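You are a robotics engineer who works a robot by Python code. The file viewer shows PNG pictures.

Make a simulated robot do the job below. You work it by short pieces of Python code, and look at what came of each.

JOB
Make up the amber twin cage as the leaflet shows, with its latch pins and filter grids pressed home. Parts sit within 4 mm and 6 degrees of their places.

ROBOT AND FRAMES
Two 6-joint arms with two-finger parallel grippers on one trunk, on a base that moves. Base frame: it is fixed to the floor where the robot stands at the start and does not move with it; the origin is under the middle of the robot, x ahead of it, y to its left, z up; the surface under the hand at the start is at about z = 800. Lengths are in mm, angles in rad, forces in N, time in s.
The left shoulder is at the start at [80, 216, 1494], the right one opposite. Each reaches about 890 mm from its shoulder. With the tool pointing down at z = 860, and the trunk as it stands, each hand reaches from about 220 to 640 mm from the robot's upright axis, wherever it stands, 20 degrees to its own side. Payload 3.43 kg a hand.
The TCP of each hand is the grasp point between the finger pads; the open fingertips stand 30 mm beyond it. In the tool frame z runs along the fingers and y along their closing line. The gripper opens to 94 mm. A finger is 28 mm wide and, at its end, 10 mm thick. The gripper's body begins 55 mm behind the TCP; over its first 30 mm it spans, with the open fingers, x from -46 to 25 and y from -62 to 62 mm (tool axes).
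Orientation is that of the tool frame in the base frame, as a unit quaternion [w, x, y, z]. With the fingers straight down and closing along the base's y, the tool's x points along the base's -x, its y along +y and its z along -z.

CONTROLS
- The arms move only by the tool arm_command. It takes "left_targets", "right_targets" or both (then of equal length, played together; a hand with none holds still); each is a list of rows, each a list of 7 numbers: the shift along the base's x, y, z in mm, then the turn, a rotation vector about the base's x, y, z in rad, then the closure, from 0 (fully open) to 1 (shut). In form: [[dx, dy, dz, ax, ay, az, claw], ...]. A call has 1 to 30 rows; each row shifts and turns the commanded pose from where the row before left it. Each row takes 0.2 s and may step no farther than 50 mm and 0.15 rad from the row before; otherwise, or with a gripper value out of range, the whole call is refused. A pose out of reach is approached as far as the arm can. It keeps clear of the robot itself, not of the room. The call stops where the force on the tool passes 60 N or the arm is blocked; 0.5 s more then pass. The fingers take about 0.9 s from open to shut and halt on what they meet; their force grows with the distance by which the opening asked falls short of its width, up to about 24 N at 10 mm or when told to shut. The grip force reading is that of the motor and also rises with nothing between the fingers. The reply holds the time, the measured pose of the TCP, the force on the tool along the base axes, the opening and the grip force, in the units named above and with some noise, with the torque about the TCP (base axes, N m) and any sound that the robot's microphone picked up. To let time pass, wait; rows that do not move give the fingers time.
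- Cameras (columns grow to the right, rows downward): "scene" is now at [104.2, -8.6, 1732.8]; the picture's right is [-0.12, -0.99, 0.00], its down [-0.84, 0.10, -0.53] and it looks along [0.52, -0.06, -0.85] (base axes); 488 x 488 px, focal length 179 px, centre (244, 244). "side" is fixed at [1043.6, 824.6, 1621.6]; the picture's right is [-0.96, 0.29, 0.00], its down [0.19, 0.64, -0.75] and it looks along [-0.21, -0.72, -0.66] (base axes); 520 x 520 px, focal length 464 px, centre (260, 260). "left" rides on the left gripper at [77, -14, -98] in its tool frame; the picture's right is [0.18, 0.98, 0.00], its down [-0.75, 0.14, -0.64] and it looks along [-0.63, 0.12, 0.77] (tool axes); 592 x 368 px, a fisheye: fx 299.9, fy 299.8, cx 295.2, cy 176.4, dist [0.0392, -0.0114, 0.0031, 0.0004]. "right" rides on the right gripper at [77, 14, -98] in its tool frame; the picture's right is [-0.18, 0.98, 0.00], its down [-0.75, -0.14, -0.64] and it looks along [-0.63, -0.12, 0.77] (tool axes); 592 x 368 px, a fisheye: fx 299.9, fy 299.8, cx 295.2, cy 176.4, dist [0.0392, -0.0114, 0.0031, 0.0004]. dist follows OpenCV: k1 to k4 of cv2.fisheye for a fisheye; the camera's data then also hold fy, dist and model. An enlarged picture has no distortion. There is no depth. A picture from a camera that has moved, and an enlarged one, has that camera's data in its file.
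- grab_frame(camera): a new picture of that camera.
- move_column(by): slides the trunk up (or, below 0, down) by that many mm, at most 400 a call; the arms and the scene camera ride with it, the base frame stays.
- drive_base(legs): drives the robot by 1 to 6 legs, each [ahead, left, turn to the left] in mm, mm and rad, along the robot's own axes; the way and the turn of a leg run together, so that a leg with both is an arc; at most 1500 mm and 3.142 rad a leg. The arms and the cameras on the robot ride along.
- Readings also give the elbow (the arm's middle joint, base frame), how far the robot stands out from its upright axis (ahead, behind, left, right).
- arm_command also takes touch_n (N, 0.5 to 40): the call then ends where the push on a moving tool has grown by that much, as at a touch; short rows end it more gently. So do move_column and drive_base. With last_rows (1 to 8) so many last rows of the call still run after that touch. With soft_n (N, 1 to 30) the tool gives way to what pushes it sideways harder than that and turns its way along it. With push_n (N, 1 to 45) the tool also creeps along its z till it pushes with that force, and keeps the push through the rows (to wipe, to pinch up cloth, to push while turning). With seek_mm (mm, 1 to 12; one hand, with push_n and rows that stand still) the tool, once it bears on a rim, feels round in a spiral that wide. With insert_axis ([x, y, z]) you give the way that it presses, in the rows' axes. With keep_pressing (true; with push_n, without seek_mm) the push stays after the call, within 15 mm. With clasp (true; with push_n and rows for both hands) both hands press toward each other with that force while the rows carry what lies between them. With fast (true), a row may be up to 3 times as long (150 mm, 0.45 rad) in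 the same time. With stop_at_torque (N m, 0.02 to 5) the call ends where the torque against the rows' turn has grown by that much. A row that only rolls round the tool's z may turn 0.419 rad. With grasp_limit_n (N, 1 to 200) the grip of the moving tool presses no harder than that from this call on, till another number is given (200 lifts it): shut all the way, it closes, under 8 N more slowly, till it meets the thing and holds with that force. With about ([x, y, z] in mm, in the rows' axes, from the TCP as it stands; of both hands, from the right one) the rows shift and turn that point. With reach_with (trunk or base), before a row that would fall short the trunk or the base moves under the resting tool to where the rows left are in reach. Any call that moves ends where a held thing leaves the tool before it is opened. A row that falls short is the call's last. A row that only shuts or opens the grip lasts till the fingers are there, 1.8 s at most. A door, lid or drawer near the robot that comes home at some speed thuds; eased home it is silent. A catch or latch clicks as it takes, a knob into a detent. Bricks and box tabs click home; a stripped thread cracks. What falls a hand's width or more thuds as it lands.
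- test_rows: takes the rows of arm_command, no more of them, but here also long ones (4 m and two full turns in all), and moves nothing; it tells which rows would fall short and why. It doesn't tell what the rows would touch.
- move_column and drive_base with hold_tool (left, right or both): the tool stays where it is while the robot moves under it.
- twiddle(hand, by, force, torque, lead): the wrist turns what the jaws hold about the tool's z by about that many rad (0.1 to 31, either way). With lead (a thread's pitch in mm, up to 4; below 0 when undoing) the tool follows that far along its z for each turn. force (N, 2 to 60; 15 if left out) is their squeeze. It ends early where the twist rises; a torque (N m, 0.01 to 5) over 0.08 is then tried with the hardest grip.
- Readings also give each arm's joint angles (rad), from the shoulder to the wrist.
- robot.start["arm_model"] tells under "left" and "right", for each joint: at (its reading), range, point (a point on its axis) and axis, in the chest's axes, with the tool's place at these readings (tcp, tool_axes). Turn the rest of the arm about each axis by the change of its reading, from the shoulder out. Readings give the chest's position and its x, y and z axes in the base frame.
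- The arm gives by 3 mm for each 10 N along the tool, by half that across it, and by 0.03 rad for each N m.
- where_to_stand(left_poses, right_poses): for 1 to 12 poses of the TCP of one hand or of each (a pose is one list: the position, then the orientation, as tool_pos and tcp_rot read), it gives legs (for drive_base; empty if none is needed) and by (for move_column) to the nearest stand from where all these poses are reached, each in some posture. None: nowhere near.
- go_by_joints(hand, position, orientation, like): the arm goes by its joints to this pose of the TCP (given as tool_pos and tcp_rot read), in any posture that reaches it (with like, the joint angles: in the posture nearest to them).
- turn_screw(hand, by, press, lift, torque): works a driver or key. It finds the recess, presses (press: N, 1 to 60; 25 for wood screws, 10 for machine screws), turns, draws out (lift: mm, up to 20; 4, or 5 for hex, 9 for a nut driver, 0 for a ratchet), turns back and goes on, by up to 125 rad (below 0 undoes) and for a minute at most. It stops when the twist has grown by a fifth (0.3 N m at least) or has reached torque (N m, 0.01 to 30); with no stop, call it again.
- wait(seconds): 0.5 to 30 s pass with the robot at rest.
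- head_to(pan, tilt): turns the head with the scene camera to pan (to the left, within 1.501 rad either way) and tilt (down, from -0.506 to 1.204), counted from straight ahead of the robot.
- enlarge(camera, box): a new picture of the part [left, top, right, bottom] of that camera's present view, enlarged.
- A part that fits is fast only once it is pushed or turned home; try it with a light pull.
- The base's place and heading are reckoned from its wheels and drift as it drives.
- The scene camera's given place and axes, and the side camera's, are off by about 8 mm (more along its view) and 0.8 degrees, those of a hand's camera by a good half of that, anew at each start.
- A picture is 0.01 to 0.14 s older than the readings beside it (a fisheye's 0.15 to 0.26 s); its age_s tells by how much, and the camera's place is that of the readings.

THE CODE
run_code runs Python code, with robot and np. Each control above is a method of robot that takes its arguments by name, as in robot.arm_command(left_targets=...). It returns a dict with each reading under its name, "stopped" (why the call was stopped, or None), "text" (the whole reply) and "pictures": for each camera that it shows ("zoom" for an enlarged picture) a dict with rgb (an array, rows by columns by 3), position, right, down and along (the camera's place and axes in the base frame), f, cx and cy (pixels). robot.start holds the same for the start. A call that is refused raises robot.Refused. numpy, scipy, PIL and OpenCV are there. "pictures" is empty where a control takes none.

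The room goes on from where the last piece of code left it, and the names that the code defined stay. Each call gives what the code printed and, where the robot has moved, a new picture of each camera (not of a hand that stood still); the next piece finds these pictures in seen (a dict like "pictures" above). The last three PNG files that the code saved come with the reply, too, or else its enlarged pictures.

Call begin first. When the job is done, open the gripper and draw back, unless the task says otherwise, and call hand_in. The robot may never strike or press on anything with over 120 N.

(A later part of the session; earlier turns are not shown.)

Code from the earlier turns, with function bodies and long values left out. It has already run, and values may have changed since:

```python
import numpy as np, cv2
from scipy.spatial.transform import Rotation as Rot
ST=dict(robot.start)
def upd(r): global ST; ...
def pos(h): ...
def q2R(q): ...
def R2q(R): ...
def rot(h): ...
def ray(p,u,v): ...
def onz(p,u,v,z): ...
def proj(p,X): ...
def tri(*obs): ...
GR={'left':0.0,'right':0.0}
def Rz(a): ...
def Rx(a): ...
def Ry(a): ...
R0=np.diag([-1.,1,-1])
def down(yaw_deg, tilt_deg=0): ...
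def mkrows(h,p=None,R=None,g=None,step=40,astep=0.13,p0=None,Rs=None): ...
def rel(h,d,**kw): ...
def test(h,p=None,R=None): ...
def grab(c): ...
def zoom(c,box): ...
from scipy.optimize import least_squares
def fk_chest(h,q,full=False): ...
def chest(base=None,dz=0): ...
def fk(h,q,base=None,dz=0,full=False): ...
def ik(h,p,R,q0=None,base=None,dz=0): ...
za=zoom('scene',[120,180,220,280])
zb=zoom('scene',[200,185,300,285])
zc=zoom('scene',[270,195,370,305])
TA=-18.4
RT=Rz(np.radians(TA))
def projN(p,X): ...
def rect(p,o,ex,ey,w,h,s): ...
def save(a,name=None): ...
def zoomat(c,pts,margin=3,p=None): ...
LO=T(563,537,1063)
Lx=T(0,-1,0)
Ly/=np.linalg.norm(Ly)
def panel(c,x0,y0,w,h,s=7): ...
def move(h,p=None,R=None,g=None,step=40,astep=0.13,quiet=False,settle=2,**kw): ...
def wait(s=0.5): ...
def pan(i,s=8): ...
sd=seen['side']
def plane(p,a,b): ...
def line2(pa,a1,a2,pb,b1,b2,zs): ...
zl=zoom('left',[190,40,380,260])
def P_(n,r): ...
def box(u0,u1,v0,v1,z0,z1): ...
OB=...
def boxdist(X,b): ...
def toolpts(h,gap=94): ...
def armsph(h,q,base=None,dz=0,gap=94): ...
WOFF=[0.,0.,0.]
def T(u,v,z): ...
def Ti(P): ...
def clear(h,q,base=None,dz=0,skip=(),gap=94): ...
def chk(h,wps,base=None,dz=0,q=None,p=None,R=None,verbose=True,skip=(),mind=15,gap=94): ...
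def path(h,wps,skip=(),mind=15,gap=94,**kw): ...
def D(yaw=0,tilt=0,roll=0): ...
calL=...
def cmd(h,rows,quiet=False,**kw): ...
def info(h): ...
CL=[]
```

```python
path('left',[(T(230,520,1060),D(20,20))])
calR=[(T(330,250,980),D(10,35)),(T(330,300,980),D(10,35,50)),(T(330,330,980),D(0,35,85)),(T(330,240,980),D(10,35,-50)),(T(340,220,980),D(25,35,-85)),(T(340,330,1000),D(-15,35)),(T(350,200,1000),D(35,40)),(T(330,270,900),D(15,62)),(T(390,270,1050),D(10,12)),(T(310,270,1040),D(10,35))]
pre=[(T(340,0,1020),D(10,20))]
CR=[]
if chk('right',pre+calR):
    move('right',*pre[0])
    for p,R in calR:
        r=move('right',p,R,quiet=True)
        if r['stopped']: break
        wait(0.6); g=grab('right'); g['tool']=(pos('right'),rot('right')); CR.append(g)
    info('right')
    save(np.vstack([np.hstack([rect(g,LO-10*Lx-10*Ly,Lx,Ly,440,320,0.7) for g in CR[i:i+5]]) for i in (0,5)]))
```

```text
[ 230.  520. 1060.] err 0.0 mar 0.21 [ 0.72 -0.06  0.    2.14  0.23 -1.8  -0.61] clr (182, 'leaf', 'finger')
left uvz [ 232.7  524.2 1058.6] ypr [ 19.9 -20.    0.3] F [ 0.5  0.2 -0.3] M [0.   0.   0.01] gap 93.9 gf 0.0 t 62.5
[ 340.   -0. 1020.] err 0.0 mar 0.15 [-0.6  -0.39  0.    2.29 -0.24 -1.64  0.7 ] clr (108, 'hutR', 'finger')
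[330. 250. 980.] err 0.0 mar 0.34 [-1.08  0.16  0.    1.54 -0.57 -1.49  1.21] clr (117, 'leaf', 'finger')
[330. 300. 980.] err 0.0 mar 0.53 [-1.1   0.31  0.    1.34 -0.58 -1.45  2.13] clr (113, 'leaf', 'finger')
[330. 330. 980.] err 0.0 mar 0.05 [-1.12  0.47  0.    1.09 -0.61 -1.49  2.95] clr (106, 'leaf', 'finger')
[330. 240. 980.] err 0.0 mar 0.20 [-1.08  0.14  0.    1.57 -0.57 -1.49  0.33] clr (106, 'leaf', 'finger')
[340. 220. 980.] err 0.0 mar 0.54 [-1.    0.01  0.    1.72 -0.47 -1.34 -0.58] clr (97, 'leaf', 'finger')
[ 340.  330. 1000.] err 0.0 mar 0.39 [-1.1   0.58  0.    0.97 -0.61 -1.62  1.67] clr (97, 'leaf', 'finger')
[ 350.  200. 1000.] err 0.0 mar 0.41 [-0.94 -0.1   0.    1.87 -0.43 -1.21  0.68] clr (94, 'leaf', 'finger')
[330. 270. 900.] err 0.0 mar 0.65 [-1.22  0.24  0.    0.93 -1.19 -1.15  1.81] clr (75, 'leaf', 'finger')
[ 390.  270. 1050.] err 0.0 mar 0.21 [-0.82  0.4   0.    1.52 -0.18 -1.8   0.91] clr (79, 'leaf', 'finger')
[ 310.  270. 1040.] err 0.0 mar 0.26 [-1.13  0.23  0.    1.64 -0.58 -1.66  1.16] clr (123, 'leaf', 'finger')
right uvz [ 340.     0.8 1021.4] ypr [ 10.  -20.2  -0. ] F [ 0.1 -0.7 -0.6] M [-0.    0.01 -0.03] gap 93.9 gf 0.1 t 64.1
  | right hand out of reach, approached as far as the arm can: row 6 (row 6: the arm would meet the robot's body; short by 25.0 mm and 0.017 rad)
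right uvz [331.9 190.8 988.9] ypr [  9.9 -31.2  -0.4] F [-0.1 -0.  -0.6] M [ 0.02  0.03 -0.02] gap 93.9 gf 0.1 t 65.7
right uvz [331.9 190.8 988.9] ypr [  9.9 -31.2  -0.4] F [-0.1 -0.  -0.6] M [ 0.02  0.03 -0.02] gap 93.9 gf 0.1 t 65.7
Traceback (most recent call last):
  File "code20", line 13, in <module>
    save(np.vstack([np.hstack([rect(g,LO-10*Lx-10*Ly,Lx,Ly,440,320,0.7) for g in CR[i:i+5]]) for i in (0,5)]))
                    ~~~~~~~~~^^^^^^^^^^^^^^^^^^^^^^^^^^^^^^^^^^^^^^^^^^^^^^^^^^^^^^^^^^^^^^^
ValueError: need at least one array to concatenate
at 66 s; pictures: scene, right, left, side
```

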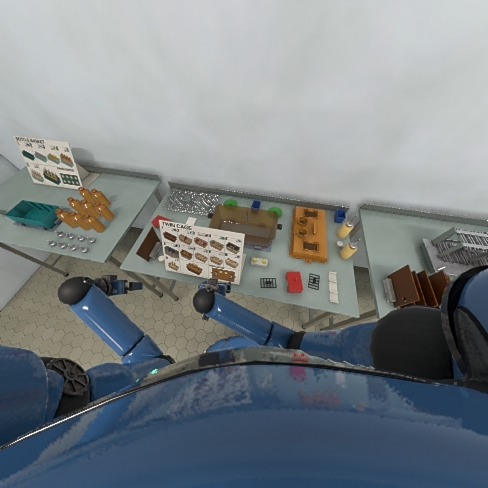

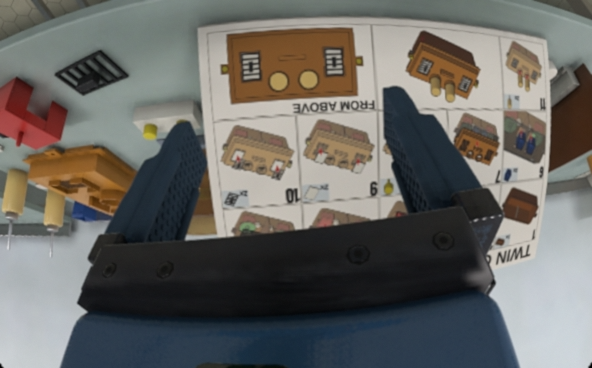

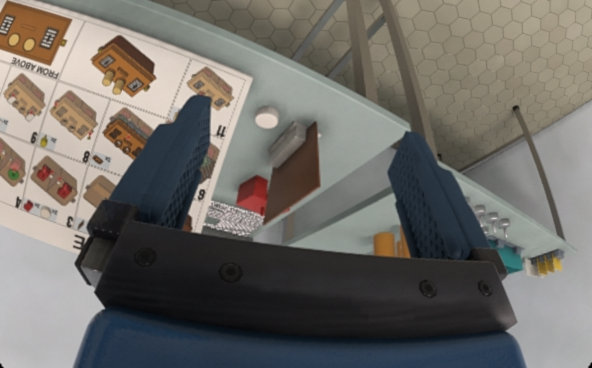

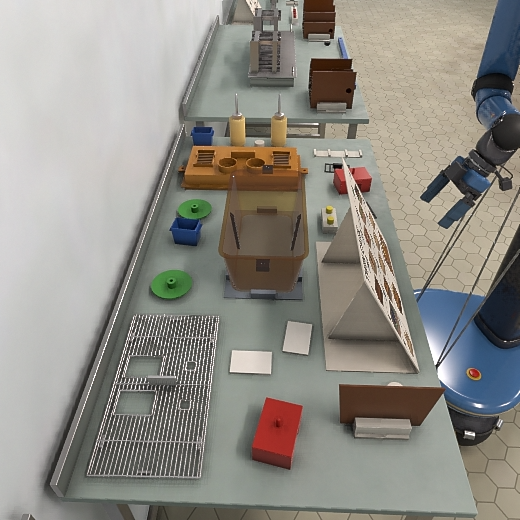

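```python
def wprows(h,wps,step=40,astep=0.13):
    rows=[];p=pos(h);R=rot(h)
    for pn,Rn in wps:
        rows+=mkrows(h,pn,Rn,p0=p,Rs=R,step=step,astep=astep);p,R=np.array(pn,float),Rn
    return rows
def tst(h,wps):
    for st,a in((40,0.13),(80,0.26),(160,0.5),(400,1.0)):
        rows=wprows(h,wps,st,a)
        if len(rows)<=30: break
    t=robot.test_rows(**{h+'_targets':rows})['text']
    ok='every row is in reach' in t
    if not ok: print('TEST:',t)
    return ok
def path(h,wps,skip=(),mind=15,gap=94,step=40,astep=0.13,verbose=True,quiet=False,**kw):
    if not(chk(h,wps,skip=skip,mind=mind,gap=gap,verbose=verbose) and tst(h,wps)):
        if not verbose: chk(h,wps,skip=skip,mind=mind,gap=gap)
        print('NOT RUN'); return False
    rows=wprows(h,wps,step,astep)+[[0,0,0,0,0,0,GR[h]]]*2
    r=cmd(h,rows,quiet=quiet,**kw); return not r['stopped']
calR=[(T(340,160,980),D(20,35)),(T(340,190,980),D(20,35,50)),(T(350,200,980),D(20,35,85)),(T(350,160,980),D(20,35,-50)),(T(360,150,980),D(35,35,-85)),(T(370,190,1010),D(0,30)),(T(380,130,1000),D(50,40)),(T(340,170,900),D(30,62)),(T(400,220,1050),D(20,10)),(T(350,170,1040),D(25,35))]
CR=[]
for p,R in calR:
    if not path('right',[(p,R)],verbose=False,quiet=True): continue
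    wait(0.6); g=grab('right'); g['tool']=(pos('right'),rot('right')); CR.append(g)
info('right');print(len(CR))
ims=[rect(g,LO-10*Lx-10*Ly,Lx,Ly,440,320,0.7) for g in CR]; ims+=[ims[0]*0]*(10-len(ims))
save(np.vstack([np.hstack(ims[i:i+5]) for i in (0,5)]))
```

```text
TEST: right hand would fall short: row 4 (row 4: the arm would meet the robot's body; short by 4.0 mm and 0.017 rad; no clear posture reaches the last pose from here; it does with the base 0.0 mm ahead and 100.0 to the left; it does with the tool turned by [-0.052, 0.262, 0.0] rad about the base axes; with reach_with the robot looks for a place from which the rows are in reach)
[340. 170. 900.] err 0.0 mar 0.64 [-1.1  -0.18  0.    1.43 -1.19 -0.84  1.56] clr (57, 'leaf', 'finger')
NOT RUN
right uvz [ 348.5  169.2 1041.1] ypr [ 25.1 -35.2   0. ] F [ 0.3 -0.3 -1.3] M [-0.02 -0.02 -0.01] gap 93.9 gf 0.2 t 91.1
9
at 91 s; pictures: scene, right, side, v012.png
```

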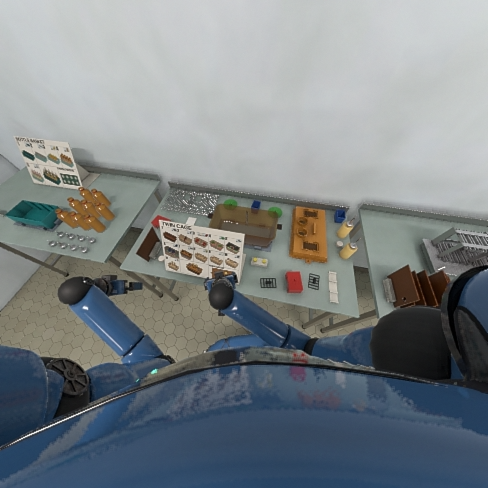

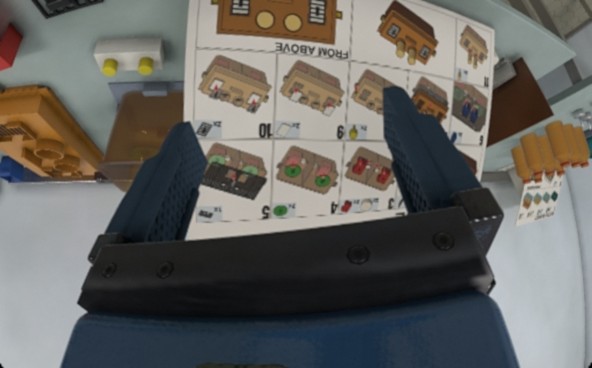

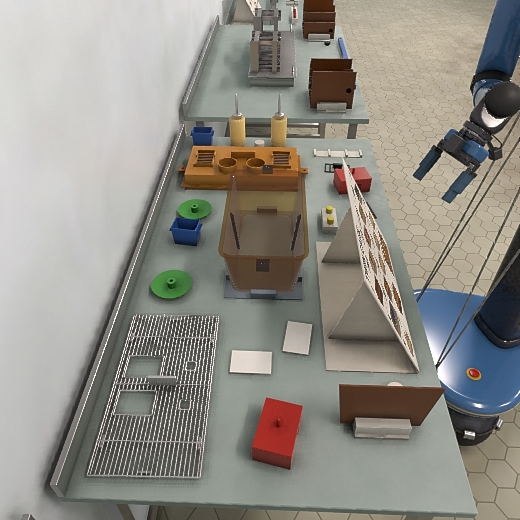

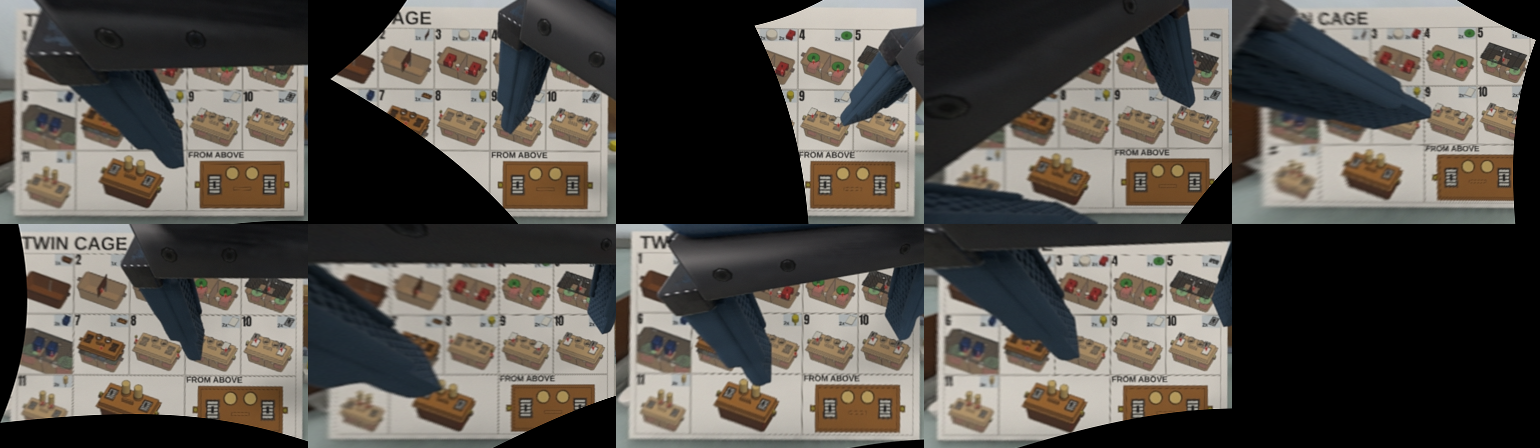

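```python
def rayN(p,u,v):
    u=np.asarray(u,float);v=np.asarray(v,float)
    x=(u-p['cx'])/p['f']; y=(v-p['cy'])/p.get('fy',p['f'])
    if p.get('model')=='fisheye':
        td=np.hypot(x,y)+1e-12;k=p['dist'];t=td
        for i in range(12): t=td/(1+k[0]*t**2+k[1]*t**4+k[2]*t**6+k[3]*t**8)
        s=np.sin(t)/td; d=np.stack([x*s,y*s,np.cos(t)],-1)
    else:
        d=np.stack([x,y,np.ones_like(x)],-1); d/=np.linalg.norm(d,axis=-1,keepdims=True)
    return d
def camR(p): return np.array([p['right'],p['down'],p['along']]).T
def corr(p,c):
    q=dict(p);R=camR(p);q['position']=np.array(p['position'])+R@c[:3];R2=R@Rot.from_rotvec(c[3:6]).as_matrix()
    q['right'],q['down'],q['along']=R2.T;q['raw']=p.get('raw',{k:p[k] for k in('position','right','down','along')});return q
MASK={}
m=np.full((368,592),255,np.uint8);cv2.fillPoly(m,[np.array([(0,368),(70,270),(85,195),(150,125),(190,88),(218,92),(216,160),(200,222),(392,245),(382,165),(402,124),(425,128),(470,180),(512,245),(525,368)])],0);MASK['left']=m
m=np.full((368,592),255,np.uint8);cv2.fillPoly(m,[np.array([(50,368),(85,230),(135,160),(172,115),(197,115),(214,160),(200,232),(392,208),(378,150),(378,80),(410,82),(448,115),(480,180),(510,195),(530,368)])],0);MASK['right']=m
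def matches(views,o,ex,ey,s=1.5,rad=14):
    ims=[];ms=[]
    for g,h,c in views:
        gc=corr(g,c)
        ims.append(cv2.GaussianBlur(cv2.cvtColor(rect(gc,o,ex,ey,420,300,s),cv2.COLOR_RGB2GRAY),(0,0),1.3))
        gm=dict(gc);mm=MASK[h].copy();mm[:3]=0;mm[-3:]=0;mm[:,:3]=0;mm[:,-3:]=0;gm['rgb']=mm
        ms.append(cv2.erode((rect(gm,o,ex,ey,420,300,s)>200).astype(np.uint8),np.ones((45,45)),borderValue=0))
    out=[];hw=18
    for i in range(len(views)):
        pts=cv2.goodFeaturesToTrack(ims[i],70,0.05,18,mask=ms[i],blockSize=11)
        if pts is None: continue
        for (x,y) in pts[:,0].astype(int):
            t=ims[i][y-hw:y+hw+1,x-hw:x+hw+1]
            for j in range(len(views)):
                if j==i or not ms[j][y,x]: continue
                y0,x0=max(0,y-hw-rad),max(0,x-hw-rad)
                w=ims[j][y0:y+hw+rad+1,x0:x+hw+rad+1]
                c=cv2.matchTemplate(w,t,cv2.TM_CCOEFF_NORMED);_,mx,_,(a,b)=cv2.minMaxLoc(c)
                if mx<0.9 or a in(0,c.shape[1]-1) or b in(0,c.shape[0]-1): continue
                da=0.5*(c[b,a-1]-c[b,a+1])/(c[b,a-1]-2*c[b,a]+c[b,a+1]);db=0.5*(c[b-1,a]-c[b+1,a])/(c[b-1,a]-2*c[b,a]+c[b+1,a])
                out.append((i,j,x/s,y/s,(x0+a+da+hw)/s,(y0+b+db+hw)/s))
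    out=np.array(out);I=out[:,0].astype(int);J=out[:,1].astype(int)
    Xi=o+out[:,2:3]*ex+out[:,3:4]*ey;Xj=o+out[:,4:5]*ex+out[:,5:6]*ey
    Ps=np.array([corr(g,c)['position'] for g,h,c in views]);Rs=np.array([camR(corr(g,c)) for g,h,c in views])
    di=np.einsum('nij,ni->nj',Rs[I],Xi-Ps[I]);dj=np.einsum('nij,ni->nj',Rs[J],Xj-Ps[J])
    return I,J,di/np.linalg.norm(di,axis=1)[:,None],dj/np.linalg.norm(dj,axis=1)[:,None]
CC={'left':np.zeros(6),'right':np.zeros(6)}
Ln=np.cross(Lx,Ly);pl=np.zeros(3)
allv=[(g,'left') for g in CL]+[(g,'right') for g in CR];hi=np.array([0]*len(CL)+[1]*len(CR))
P0=np.array([g['position'] for g,h in allv]);R0s=np.array([camR(g) for g,h in allv])
def planeof(pl):
    Rp=Rot.from_rotvec(Lx*pl[1]+Ly*pl[2]).as_matrix();c=LO+210*Lx+150*Ly+Ln*pl[0]
    return c-210*Rp@Lx-150*Rp@Ly,Rp@Lx,Rp@Ly
def res(x,M,pv=None):
    I,J,di,dj=M;cs=x[:12].reshape(2,6)[hi]
    if pv is not None: cs=cs+pv
    o,ex,ey=planeof(x[12:15]);n=np.cross(ex,ey)
    Ps=P0+np.einsum('nij,nj->ni',R0s,cs[:,:3]);Rs=R0s@Rot.from_rotvec(cs[:,3:]).as_matrix()
    def hit(I,d):
        d=np.einsum('nij,nj->ni',Rs[I],d);return Ps[I]+d*(((o-Ps[I])@n)/(d@n))[:,None]
    e=hit(I,di)-hit(J,dj);return np.c_[e@ex,e@ey].ravel()
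x=np.zeros(15)
for it,rad in enumerate((22,8,5)):
    o,ex,ey=planeof(x[12:15])
    M=matches([(g,h,x[:12].reshape(2,6)[k]) for (g,h),k in zip(allv,hi)],o,ex,ey,rad=rad)
    s=least_squares(res,x,args=(M,),loss='soft_l1',f_scale=0.5,x_scale=np.array([1,1,1,.003,.003,.003]*2+[1,.003,.003]));x=s.x
    print(len(M[0]),np.median(np.abs(s.fun)),np.std(s.fun),x[:3],np.degrees(x[3:6]),x[6:9],np.degrees(x[9:12]),x[12:])
```

```text
8393 0.6281055391804666 1.9299347172432517 [-3.306 -1.875  1.65 ] [ 0.192 -0.926 -0.349] [ 4.464  2.001 -0.047] [-0.581 -0.19  -0.098] [3.55  0.003 0.005]
11908 0.6445744279416923 0.9557361223401 [-2.991 -2.292  1.833] [ 0.178 -0.995 -0.381] [ 4.485  2.06  -0.502] [-0.597 -0.202 -0.091] [3.887 0.003 0.004]
11951 0.6493230525272959 0.9563748711996631 [-2.965 -2.29   1.86 ] [ 0.18  -1.001 -0.379] [ 4.503  2.052 -0.473] [-0.596 -0.205 -0.089] [3.899 0.003 0.004]
at 91 s; pictures: none, as the robot has not moved
```

```python
sub=np.random.RandomState(0).choice(len(M[0]),4000,replace=False);M2=tuple(a[sub] for a in M)
nv=len(allv)
def scl(d,k):
    t=np.arccos(d[:,2]);s=np.sin(t*(1+k))/np.sin(t);return np.c_[d[:,0]*s,d[:,1]*s,np.cos(t*(1+k))]
def res2(y,usef,sp=0.4,sa=0.0015):
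    pv=y[17:].reshape(nv,6);I,J,di,dj=M2;k=y[15:17][hi]*usef
    r=res(y[:15],(I,J,scl(di,k[I]),scl(dj,k[J])),pv)/0.6
    return np.r_[r,(pv/np.array([sp]*3+[sa]*3)).ravel(),y[15:17]/0.02]
for usef in(0,1):
    y=np.r_[x,0,0,np.zeros(nv*6)]
    s=least_squares(res2,y,args=(usef,),loss='soft_l1',f_scale=1.5,x_scale=np.r_[[1,1,1,.003,.003,.003]*2+[1,.003,.003,.003,.003],[1,1,1,.003,.003,.003]*nv],max_nfev=12);y=s.x
    pv=y[17:].reshape(nv,6)
    print(np.median(np.abs(s.fun[:8000]))*0.6,y[:3],np.degrees(y[3:6]),y[6:9],np.degrees(y[9:12]),y[12:17],pv[:,:3].std(0),np.degrees(pv[:,3:].std(0)))
    print(np.sqrt(np.diag(np.linalg.inv(s.jac.T@s.jac)))[:17])
    if usef==0: y0=y
# reading noise
ps=[];rs=[]
for i in range(8):
    g=grab('right');ps.append(g['position']);rs.append(Rot.from_matrix(camR(g)@camR(CR[-1]).T).as_rotvec())
print(np.std(ps,0),np.degrees(np.std(rs,0)))
```

```text
0.06721501757531664 [-3.78  -1.545  1.972] [ 0.337 -0.971 -0.248] [ 4.75   1.89  -0.001] [-0.566 -0.298 -0.053] [ 3.822  0.003  0.005 -0.    -0.   ] [0.507 0.46  0.61 ] [0.047 0.051 0.048]
[0.298 0.571 0.873 0.001 0.001 0.001 0.286 0.591 0.917 0.001 0.001 0.001 0.507 0.001 0.001 0.02  0.02 ]
0.06673319838370517 [-3.806 -1.509  1.792] [ 0.337 -0.967 -0.249] [4.781 1.895 0.083] [-0.571 -0.306 -0.055] [ 3.793  0.003  0.005 -0.     0.001] [0.519 0.458 0.604] [0.047 0.05  0.048]
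[0.3   0.574 0.913 0.001 0.001 0.001 0.292 0.591 0.926 0.001 0.001 0.001 0.509 0.001 0.001 0.001 0.001]
[0. 0. 0.] [0. 0. 0.]
at 91 s; pictures: none, as the robot has not moved
```

```python
CC={'left':y0[:6].copy(),'right':y0[6:12].copy()}
LO2,Lx2,Ly2=planeof(y0[12:15])
ps=[]
for i in range(6):
    wait(0.5);ps.append(np.r_[pos('right'),pos('left'),grab('right')['position'],ST['robot x, y, heading']])
print(np.array(ps))
CC['scene']=np.zeros(6);CC['side']=np.zeros(6)
def grab(c):
    g=corr(robot.grab_frame(camera=c)['pictures'][c],CC[c]);g['cam']=c;return g
def zoom(c,box):
    g=corr(robot.enlarge(camera=c,box=[int(round(b)) for b in box])['pictures']['zoom'],CC[c]);g['cam']=c;return g
def draw(p,polys,col=(0,255,0),img=None,sc=1,closed=True):
    im=np.ascontiguousarray(p['rgb']).copy() if img is None else img
    if img is None and sc!=1: im=cv2.resize(im,None,fx=sc,fy=sc,interpolation=cv2.INTER_CUBIC)
    for P in polys:
        P=np.array(P,float)
        if len(P)==1:
            u,v=projN(p,P);cv2.drawMarker(im,(int(u[0]*sc),int(v[0]*sc)),col,cv2.MARKER_CROSS,9,1);continue
        if closed: P=np.vstack([P,P[:1]])
        Q=np.vstack([np.linspace(a,b,8) for a,b in zip(P[:-1],P[1:])])
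        u,v=projN(p,Q);cv2.polylines(im,[((np.c_[u,v]*sc-0.5)*16).round().astype(np.int32)],False,col,1,cv2.LINE_AA,4)
    return im
def toolw(h,P): return np.array(P,float)@rot(h).T+pos(h)
ims=[]
for h in('left','right'):
    z=zoom(h,[160,60,440,240])
    polys=[toolw(h,[[-14,s*47,30],[14,s*47,30],[14,s*57,30],[-14,s*57,30]]) for s in(-1,1)]+[toolw(h,[[-14,s*47,30],[14,s*47,30],[14,s*47,-30],[-14,s*47,-30]]) for s in(-1,1)]
    ims.append(draw(z,polys,sc=1.3))
save(np.hstack(ims))
```

```text
[[ 383.1     50.9   1041.8    386.7    424.9   1058.7    264.2     52.    1075.9     -0.4     -0.1      0.002]
 [ 383.2     50.9   1041.8    386.8    424.9   1058.7    264.2     52.    1075.9     -0.4     -0.1      0.002]
 [ 383.1     50.9   1041.8    386.8    424.9   1058.7    264.2     51.9   1075.9     -0.4     -0.1      0.002]
 [ 383.1     50.8   1041.8    386.7    424.8   1058.8    264.1     51.9   1075.9     -0.4     -0.1      0.002]
 [ 383.1     50.9   1041.8    386.7    424.9   1058.7    264.1     51.9   1075.9     -0.4     -0.1      0.002]
 [ 383.1     50.9   1041.8    386.7    424.9   1058.7    264.1     51.9   1075.9     -0.4     -0.1      0.002]]
at 94 s; pictures: scene, side, v013.png
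```

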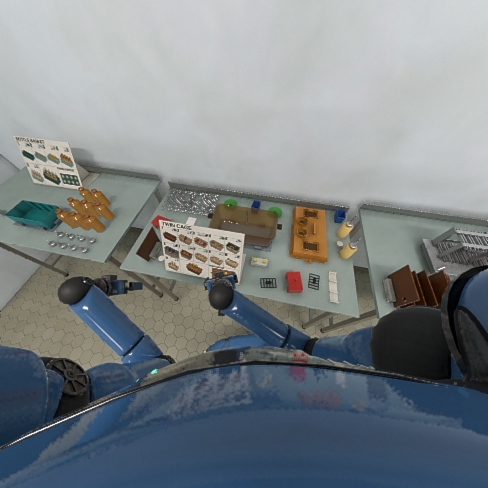

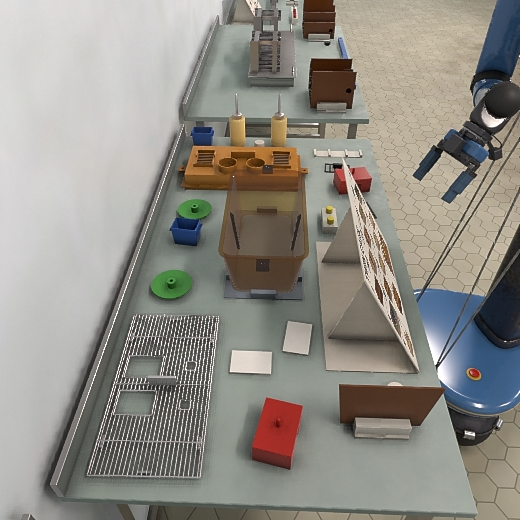

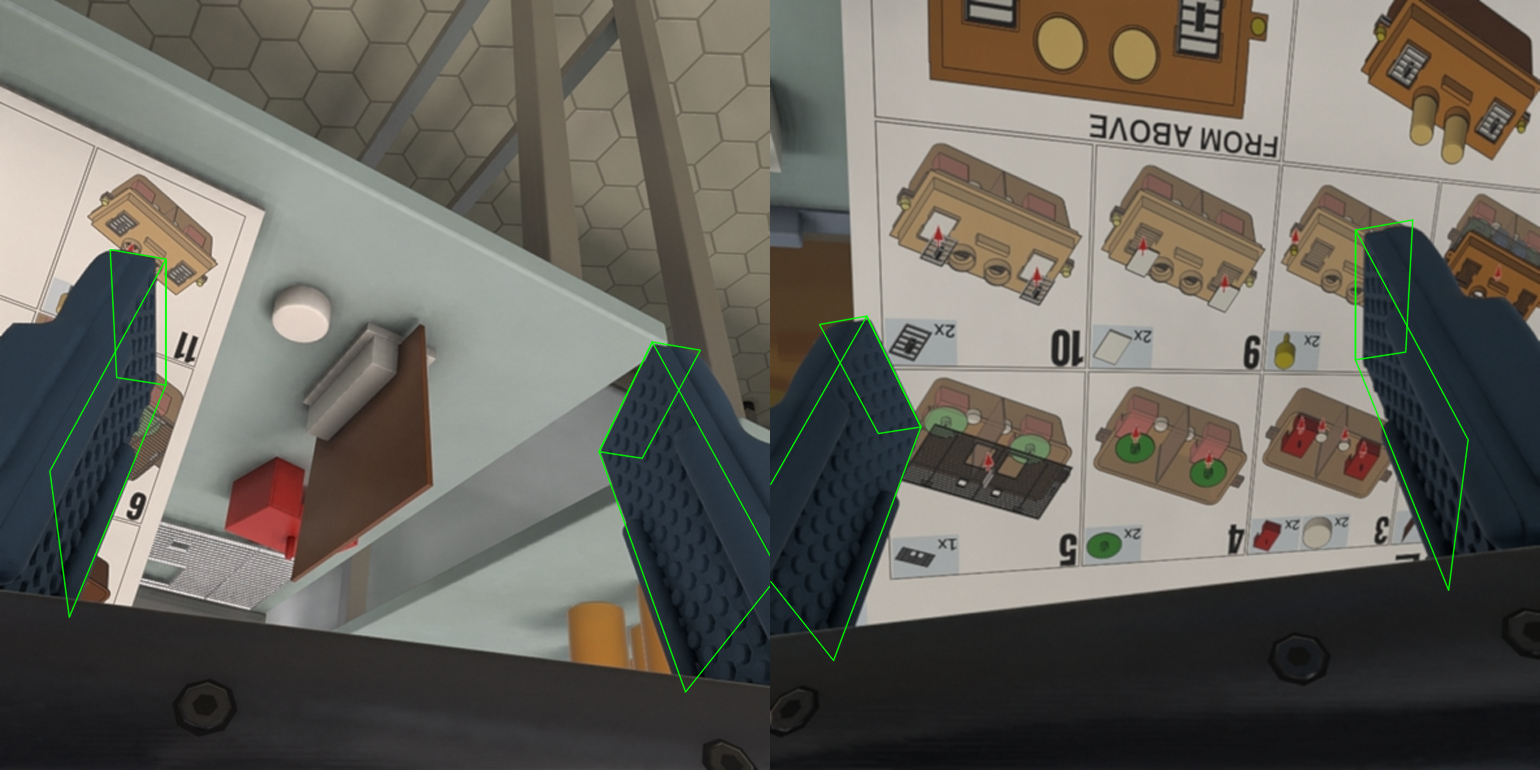

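```python
def look(h,pts,margin=4,sc=1,polys=None,flip=True):
    g=grab(h);z=zoomat(h,pts,margin,g);return z
def bx(u0,u1,v0,v1,z0,z1): return [T(u,v,z) for u in(u0,u1) for v in(v0,v1) for z in(z0,z1)]
path('right',[(T(400,0,1010),D(0,15)),(T(470,-120,960),D(-10,5))]);wait()
V={}
V['a']=grab('right')
V['a_hut']=look('right',bx(420,545,-215,-120,800,870))
V['a_fg1']=look('right',bx(425,490,-80,10,800,825))
V['a_pin']=look('right',bx(535,590,-25,85,800,850))
```

```text
[ 400.   -0. 1010.] err 0.0 mar 0.28 [-0.41 -0.21  0.    2.14 -0.18 -1.73  0.68] clr (99, 'leaf', 'finger')
[ 470. -120.  960.] err 0.0 mar 0.29 [ 0.12 -0.11  0.    1.91 -0.03 -1.72  0.37] clr (64, 'hutR', 'finger')
right uvz [ 473.1 -123.   957.6] ypr [-10.   -4.8  -0.1] F [ 0.  -0.4  0.4] M [ 0.04  0.   -0.01] gap 93.9 gf 0.1 t 96.6
at 97 s; pictures: scene, right, side, 193_zoom.png, 195_zoom.png, 197_zoom.png
```

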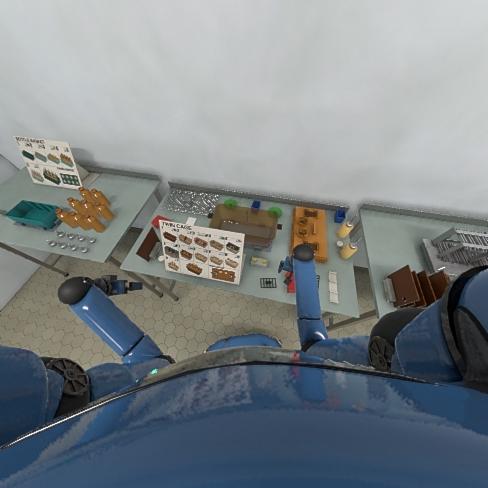

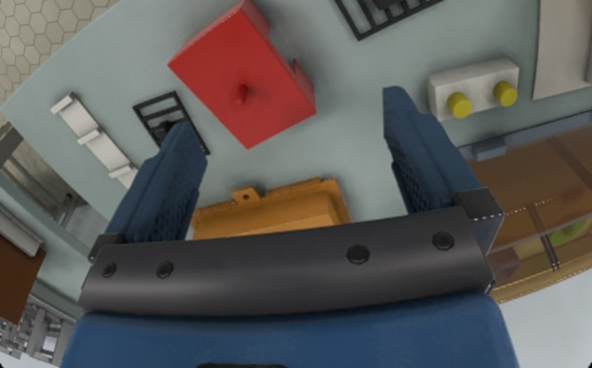

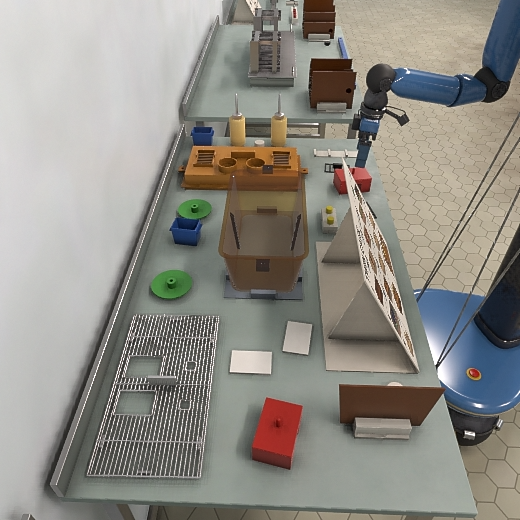

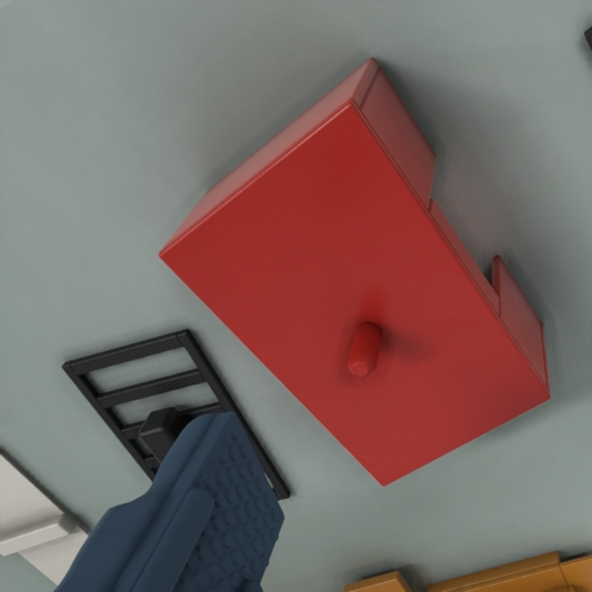

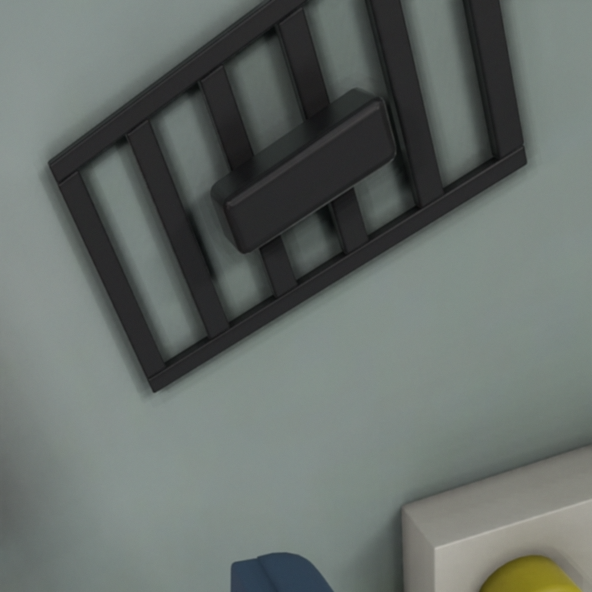

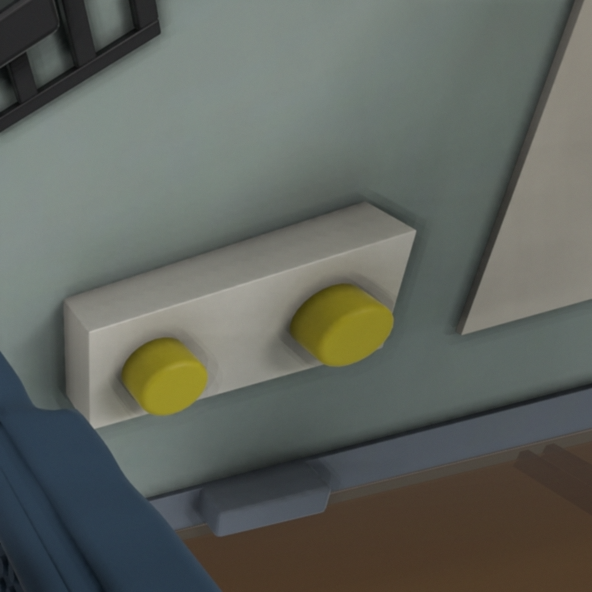

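```python
path('right',[(T(470,-300,960),D(10,5))]);wait()
V['b']=grab('right')
V['b_hut']=look('right',bx(420,545,-215,-120,800,870))
V['b_fg2']=look('right',bx(455,555,-305,-235,800,825))
V['b_rack']=look('right',bx(410,595,-405,-345,800,830))
```

```text
[ 470. -300.  960.] err 0.0 mar 0.29 [ 0.7  -0.06  0.    1.86  0.05 -1.72 -0.55] clr (62, 'hutR', 'finger')
right uvz [ 468.8 -296.8  959.3] ypr [ 9.9 -5.3 -0.1] F [-0.2  0.3  0.1] M [-0.01  0.03  0.03] gap 93.9 gf 0.0 t 98.8
at 99 s; pictures: scene, right, side, 204_zoom.png, 206_zoom.png, 208_zoom.png
```

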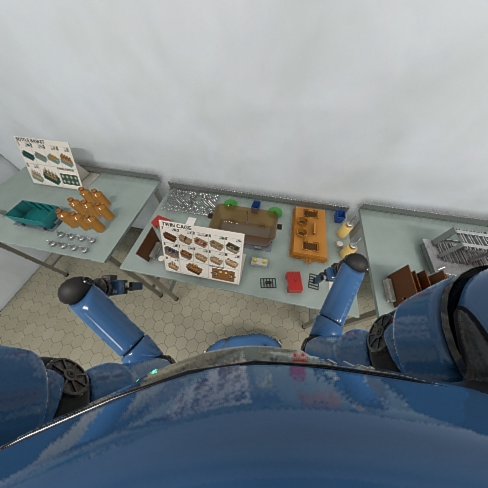

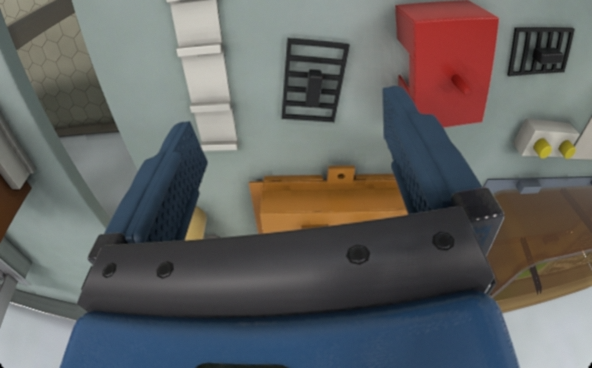

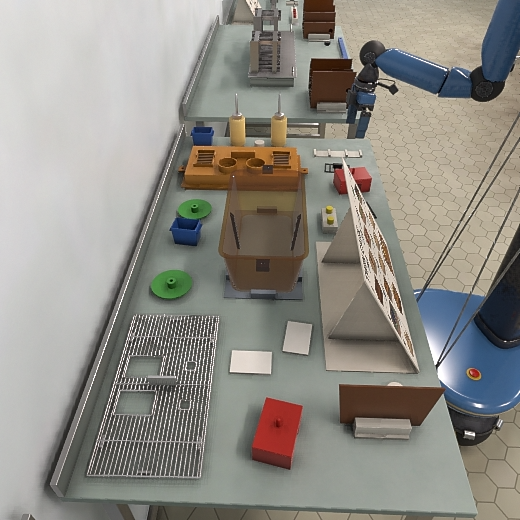

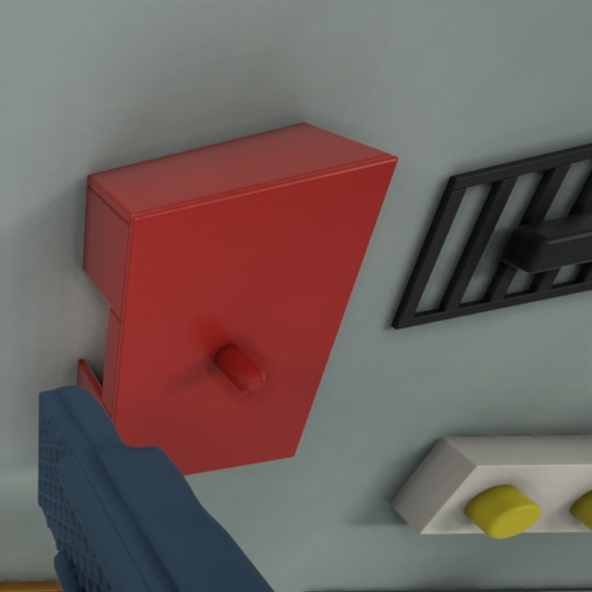

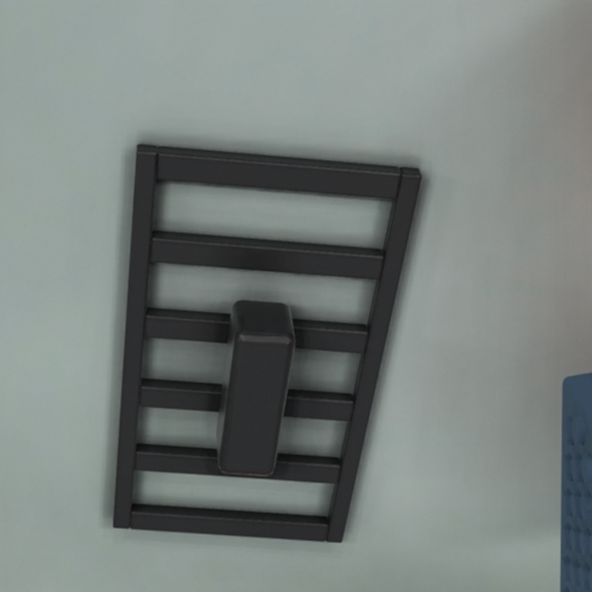

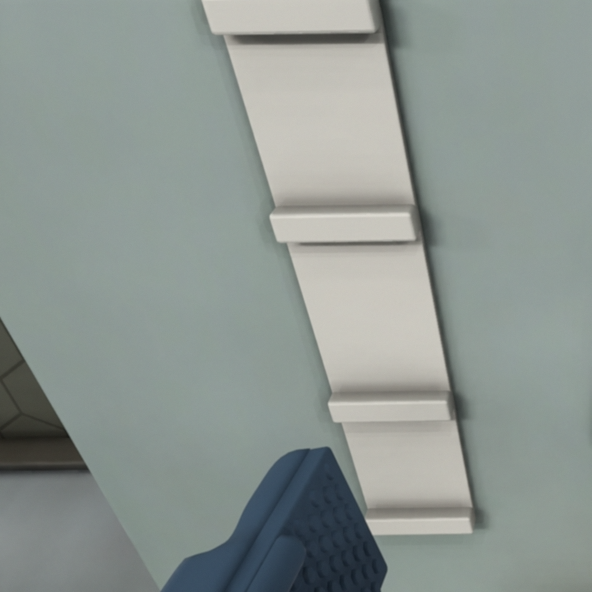

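```python
def P_(n,r): 
    if isinstance(r,tuple): print(n,Ti(r[0]).round(1),r[1]); return Ti(r[0])
    else: print(n,Ti(r).round(1)); return Ti(r)
a,b=V['a_hut'],V['b_hut']
P_('top n+',tri((a,354,100),(b,398,157)));P_('top n-',tri((a,159,254),(b,133,216)));P_('top f+',tri((a,551,398),(b,295,456)));P_('bot n+',tri((a,373,57),(b,305,123)))
P_('peg',tri((a,359,367),(b,256,384)))
for uv in[(354,100),(159,254),(384,486),(551,398)]: P_('c',onz(a,*uv,846))
P_('fg2 c',tri((a,62,366),(V['b_fg2'],137,147)));P_('fg2 c',tri((a,189,330),(V['b_fg2'],421,172)))
for uv in[(137,147),(421,172),(342,541),(113,527)]: P_('fg2',onz(V['b_fg2'],*uv,804))
P_('fg1 c',tri((V['a_fg1'],153,392),(b,394,328)))
P_('pinR',tri((V['a_pin'],172,392),(b,513,521)))
P_('blk',tri((V['a_pin'],90,331),(b,476,465)));P_('blk bot',tri((V['a_pin'],64,301),(b,443,437)))
```

```text
top n+ [ 426.9 -138.   849.6] [0.8, 0.8]
top n- [ 440.3 -206.9  849.8] [0.5, 0.5]
top f+ [ 523.9 -119.   850.7] [0.6, 0.6]
bot n+ [ 426.8 -138.9  802.3] [0.8, 0.8]
peg [ 481.4 -163.   872.2] [1.0, 1.0]
c [ 426.6 -138.7  846. ]
c [ 440.6 -209.   846. ]
c [ 540.4 -189.   846. ]
c [ 526.3 -119.6  846. ]
fg2 c [ 472.1 -296.3  805. ] [0.2, 0.2]
fg2 c [ 478.1 -242.8  803. ] [0.5, 0.5]
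fg2 [ 472.7 -296.4  804. ]
fg2 [ 478.2 -243.   804. ]
fg2 [ 562.  -251.2  804. ]
fg2 [ 556.8 -304.9  804. ]
fg1 c [495.5 -69.  803.7] [0.6, 0.6]
pinR [569.2   6.5 839.6] [0.1, 0.1]
blk [549.5 -12.1 823.2] [0.6, 0.6]
blk bot [548.6 -13.1 802.2] [0.4, 0.4]
at 99 s; pictures: none, as the robot has not moved
```

```python
path('right',[(T(450,-150,1000),D(60,0)),(T(450,-150,1000),D(165,0))]);wait()
R1=grab('right');zr=zoom('right',[190,20,410,240])
```

```text
[ 450. -150. 1000.] err 0.0 mar 0.08 [ 0.23 -0.11  0.    2.03 -0.   -1.92 -0.95] clr (73, 'hutR', 'finger')
[ 450. -150. 1000.] err 0.0 mar 0.08 [ 0.23 -0.11  0.    2.03 -0.   -1.92 -2.79] clr (105, 'hutR', 'finger')
right uvz [ 449.3 -149.2  999.5] ypr [165.2  -0.    0.4] F [-0.7  0.7  0.4] M [ 0.02  0.02 -0.02] gap 93.9 gf 0.1 t 104.3
at 105 s; pictures: scene, right, side, 214_zoom.png
```

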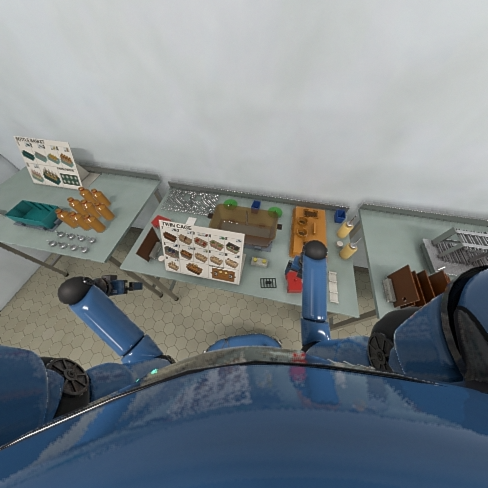

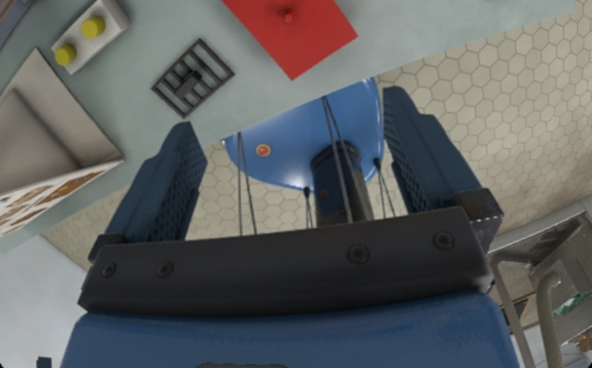

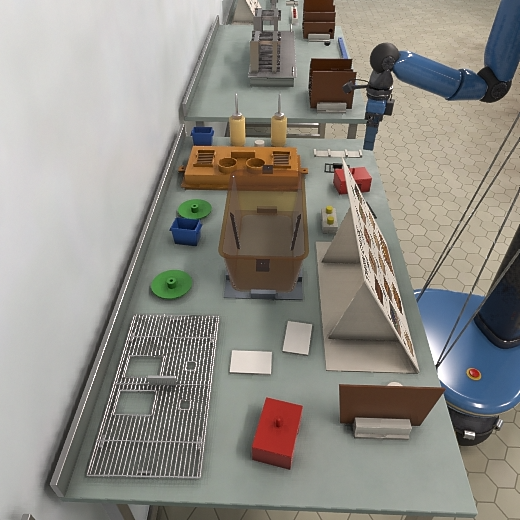

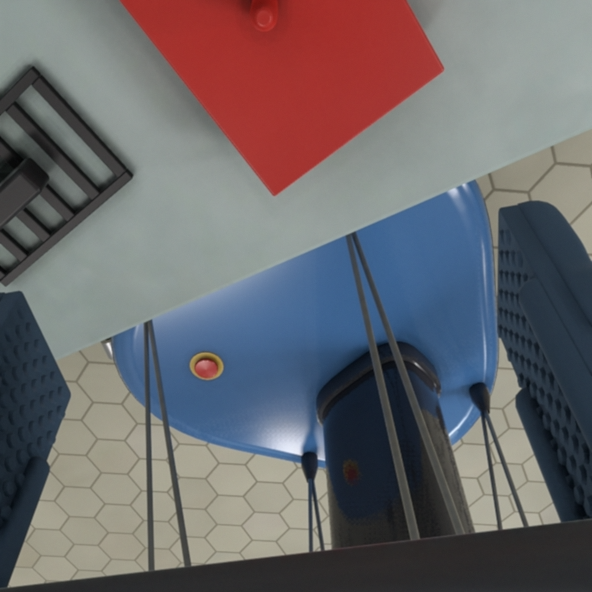

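```python
zs=[330,720,800,1060,1300]
zl2=corr(zl,CC['left'])
print(line2(zr,(147,325),(152,568),zl2,(330,190),(302,545),zs))
print(line2(zr,(151,325),(187,564),zl2,(330,190),(227,535),zs))
print(line2(zr,(349,238),(414,538),zl2,(430,360),(420,560),zs))
print(line2(zr,(354,236),(460,532),zl2,(430,360),(401,557),zs))
print(tri((zr,205,366),(zl2,230,223)))
path('right',[(T(450,-150,1000),D(60,0)),(T(450,-150,1000),D(0,10))])
```

```text
[array([214., 106., 330.]), array([161.,  76., 720.]), array([150.,  70., 800.]), array([ 115.,   50., 1060.]), array([  82.,   31., 1300.])]
[array([211., 105., 330.]), array([ 96.,  96., 720.]), array([ 73.,  94., 800.]), array([  -4.,   87., 1060.]), array([ -74.,   82., 1300.])]
[array([ 141., -157.,  330.]), array([  90., -138.,  720.]), array([  79., -134.,  800.]), array([  45., -121., 1060.]), array([  13., -109., 1300.])]
[array([ 139., -159.,  330.]), array([  41., -149.,  720.]), array([  20., -148.,  800.]), array([ -45., -141., 1060.]), array([-106., -135., 1300.])]
(array([ 84.067, 147.084, 275.761]), [1.6, 1.6])
[ 450. -150. 1000.] err 0.0 mar 0.08 [ 0.23 -0.11  0.    2.03  0.   -1.92 -0.95] clr (104, 'hutR', 'finger')
[ 450. -150. 1000.] err 0.0 mar 0.11 [ 0.22 -0.21  0.    2.12 -0.02 -1.73  0.1 ] clr (103, 'hutR', 'finger')
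right uvz [ 448.6 -150.9 1000.3] ypr [-0.  -9.7 -0.4] F [ 0.7 -0.4 -0.5] M [0.02 0.04 0.  ] gap 93.9 gf 0.1 t 110.2
at 110 s; pictures: scene, right, side
```

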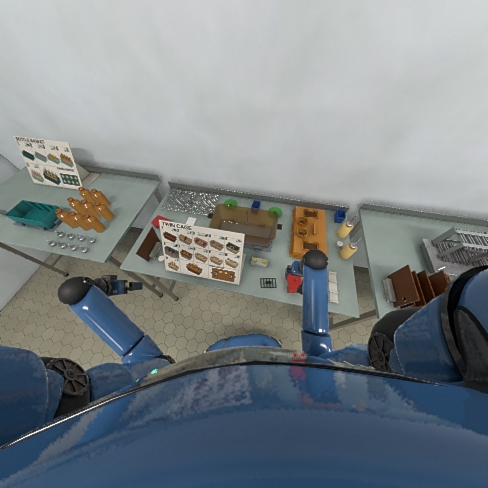

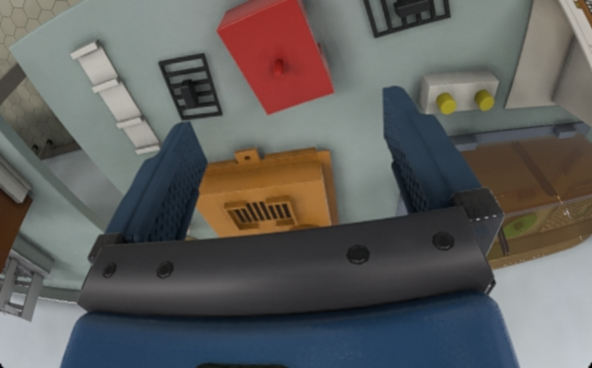

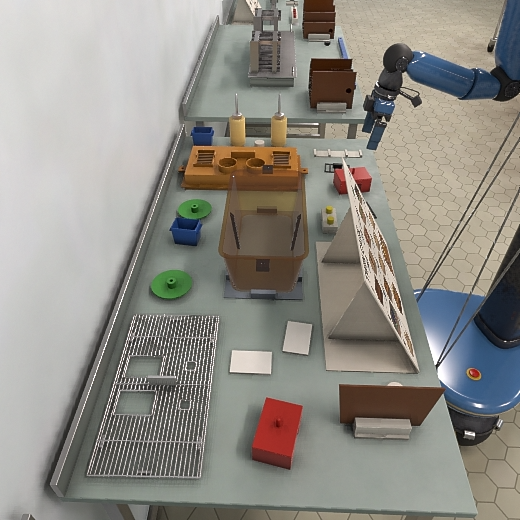

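```python
print('leaf dir',np.degrees(np.arctan2(Lx2[1],Lx2[0]))+90,Ti(LO2),Ly2@RT,Lx2@RT)
for uv in[(90,347),(300,257),(560,140)]: P_('edge',onz(zr,*uv,801))
# reference picture of the leaflet from all hand views
pv=y0[17:].reshape(nv,6);S_=1.5;st=[]
for k,(g,h) in enumerate(allv):
    gc=corr(g,CC[h]+pv[k]);im=rect(gc,LO2,Lx2,Ly2,420,300,S_).astype(float)
    gm=dict(gc);mm=MASK[h].copy();mm[:3]=0;mm[-3:]=0;mm[:,:3]=0;mm[:,-3:]=0;gm['rgb']=mm
    im[rect(gm,LO2,Lx2,Ly2,420,300,S_)<250]=np.nan;st.append(im)
REF=np.nan_to_num(np.nanmedian(st,0)).astype(np.uint8)
REFg=cv2.GaussianBlur(cv2.cvtColor(REF,cv2.COLOR_RGB2GRAY),(0,0),1.0)
mk=np.zeros(REFg.shape,np.uint8);mk[30:-30,30:-30]=1
RP=cv2.goodFeaturesToTrack(REFg,120,0.05,18,mask=mk,blockSize=11)[:,0].astype(int)
LT=(Ti(LO2),Lx2@RT,Ly2@RT)   # leaflet in table frame
def leafmatch(g,rad=22,thr=0.85):
    o,ex,ey=T(*LT[0]),RT@LT[1],RT@LT[2];pad=rad/S_
    im=rect(g,o-pad*ex-pad*ey,ex,ey,420+2*pad+1,300+2*pad+1,S_);im=cv2.GaussianBlur(cv2.cvtColor(im,cv2.COLOR_RGB2GRAY),(0,0),1.0)
    A=[];B=[];hw=18
    for x_,y_ in RP:
        t=REFg[y_-hw:y_+hw+1,x_-hw:x_+hw+1];w=im[y_-hw:y_+hw+2*rad+1,x_-hw:x_+hw+2*rad+1]
        c=cv2.matchTemplate(w,t,cv2.TM_CCOEFF_NORMED);_,mx,_,(a,b)=cv2.minMaxLoc(c)
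        if mx<thr or a in(0,c.shape[1]-1) or b in(0,c.shape[0]-1): continue
        da=0.5*(c[b,a-1]-c[b,a+1])/(c[b,a-1]-2*c[b,a]+c[b,a+1]);db=0.5*(c[b-1,a]-c[b+1,a])/(c[b-1,a]-2*c[b,a]+c[b+1,a])
        A.append(LT[0]+x_/S_*LT[1]+y_/S_*LT[2]);B.append(o+(x_+a+da-rad)/S_*ex+(y_+b+db-rad)/S_*ey)
    if not A: return np.zeros((0,3)),np.zeros((0,3))
    d=(np.array(B)-g['position'])@camR(g)
    return np.array(A),d/np.linalg.norm(d,axis=1)[:,None]
def leafpts(): 
    o,ex,ey=T(*LT[0]),RT@LT[1],RT@LT[2];return [o,o+420*ex,o+300*ey,o+420*ex+300*ey]
SV=[]
for pn,tl in[(-0.115,1.014),(0.4,1.1),(0.9,0.8),(0.2,0.55),(-0.3,0.7),(0.0,1.1)]:
    upd(robot.head_to(pan=pn,tilt=tl));wait(0.5)
    z=look('scene',leafpts(),3);A,d=leafmatch(z);SV.append((z,A,d));print(len(A))
def rs(c):
    out=[]
    for z,A,d in SV:
        g=corr(z,c);e=(A@RT.T-g['position'])@camR(g);L=np.linalg.norm(e,axis=1)[:,None];out.append((e-L*d).ravel())
    return np.concatenate(out)
s=least_squares(rs,np.zeros(6),loss='soft_l1',f_scale=0.5,x_scale=[1,1,1,.001,.001,.001]);print(s.x[:3],np.degrees(s.x[3:]),np.median(np.abs(s.fun)))
CC['scene']=s.x.copy()
save(REF)
```

```text
leaf dir -18.648879765508738 [ 566.827  536.998 1060.779] [-0.499 -0.    -0.866] [-0.004 -1.     0.003]
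edge [377.9 -12.3 801. ]
edge [ 376.7 -128.4  801. ]
edge [ 377.8 -246.7  801. ]
117
120
120
120
72
120
[ 5.655 -2.74   8.031] [ 0.215 -0.222  0.511] 0.15300949063124847
at 121 s; pictures: scene, side, v014.png
```

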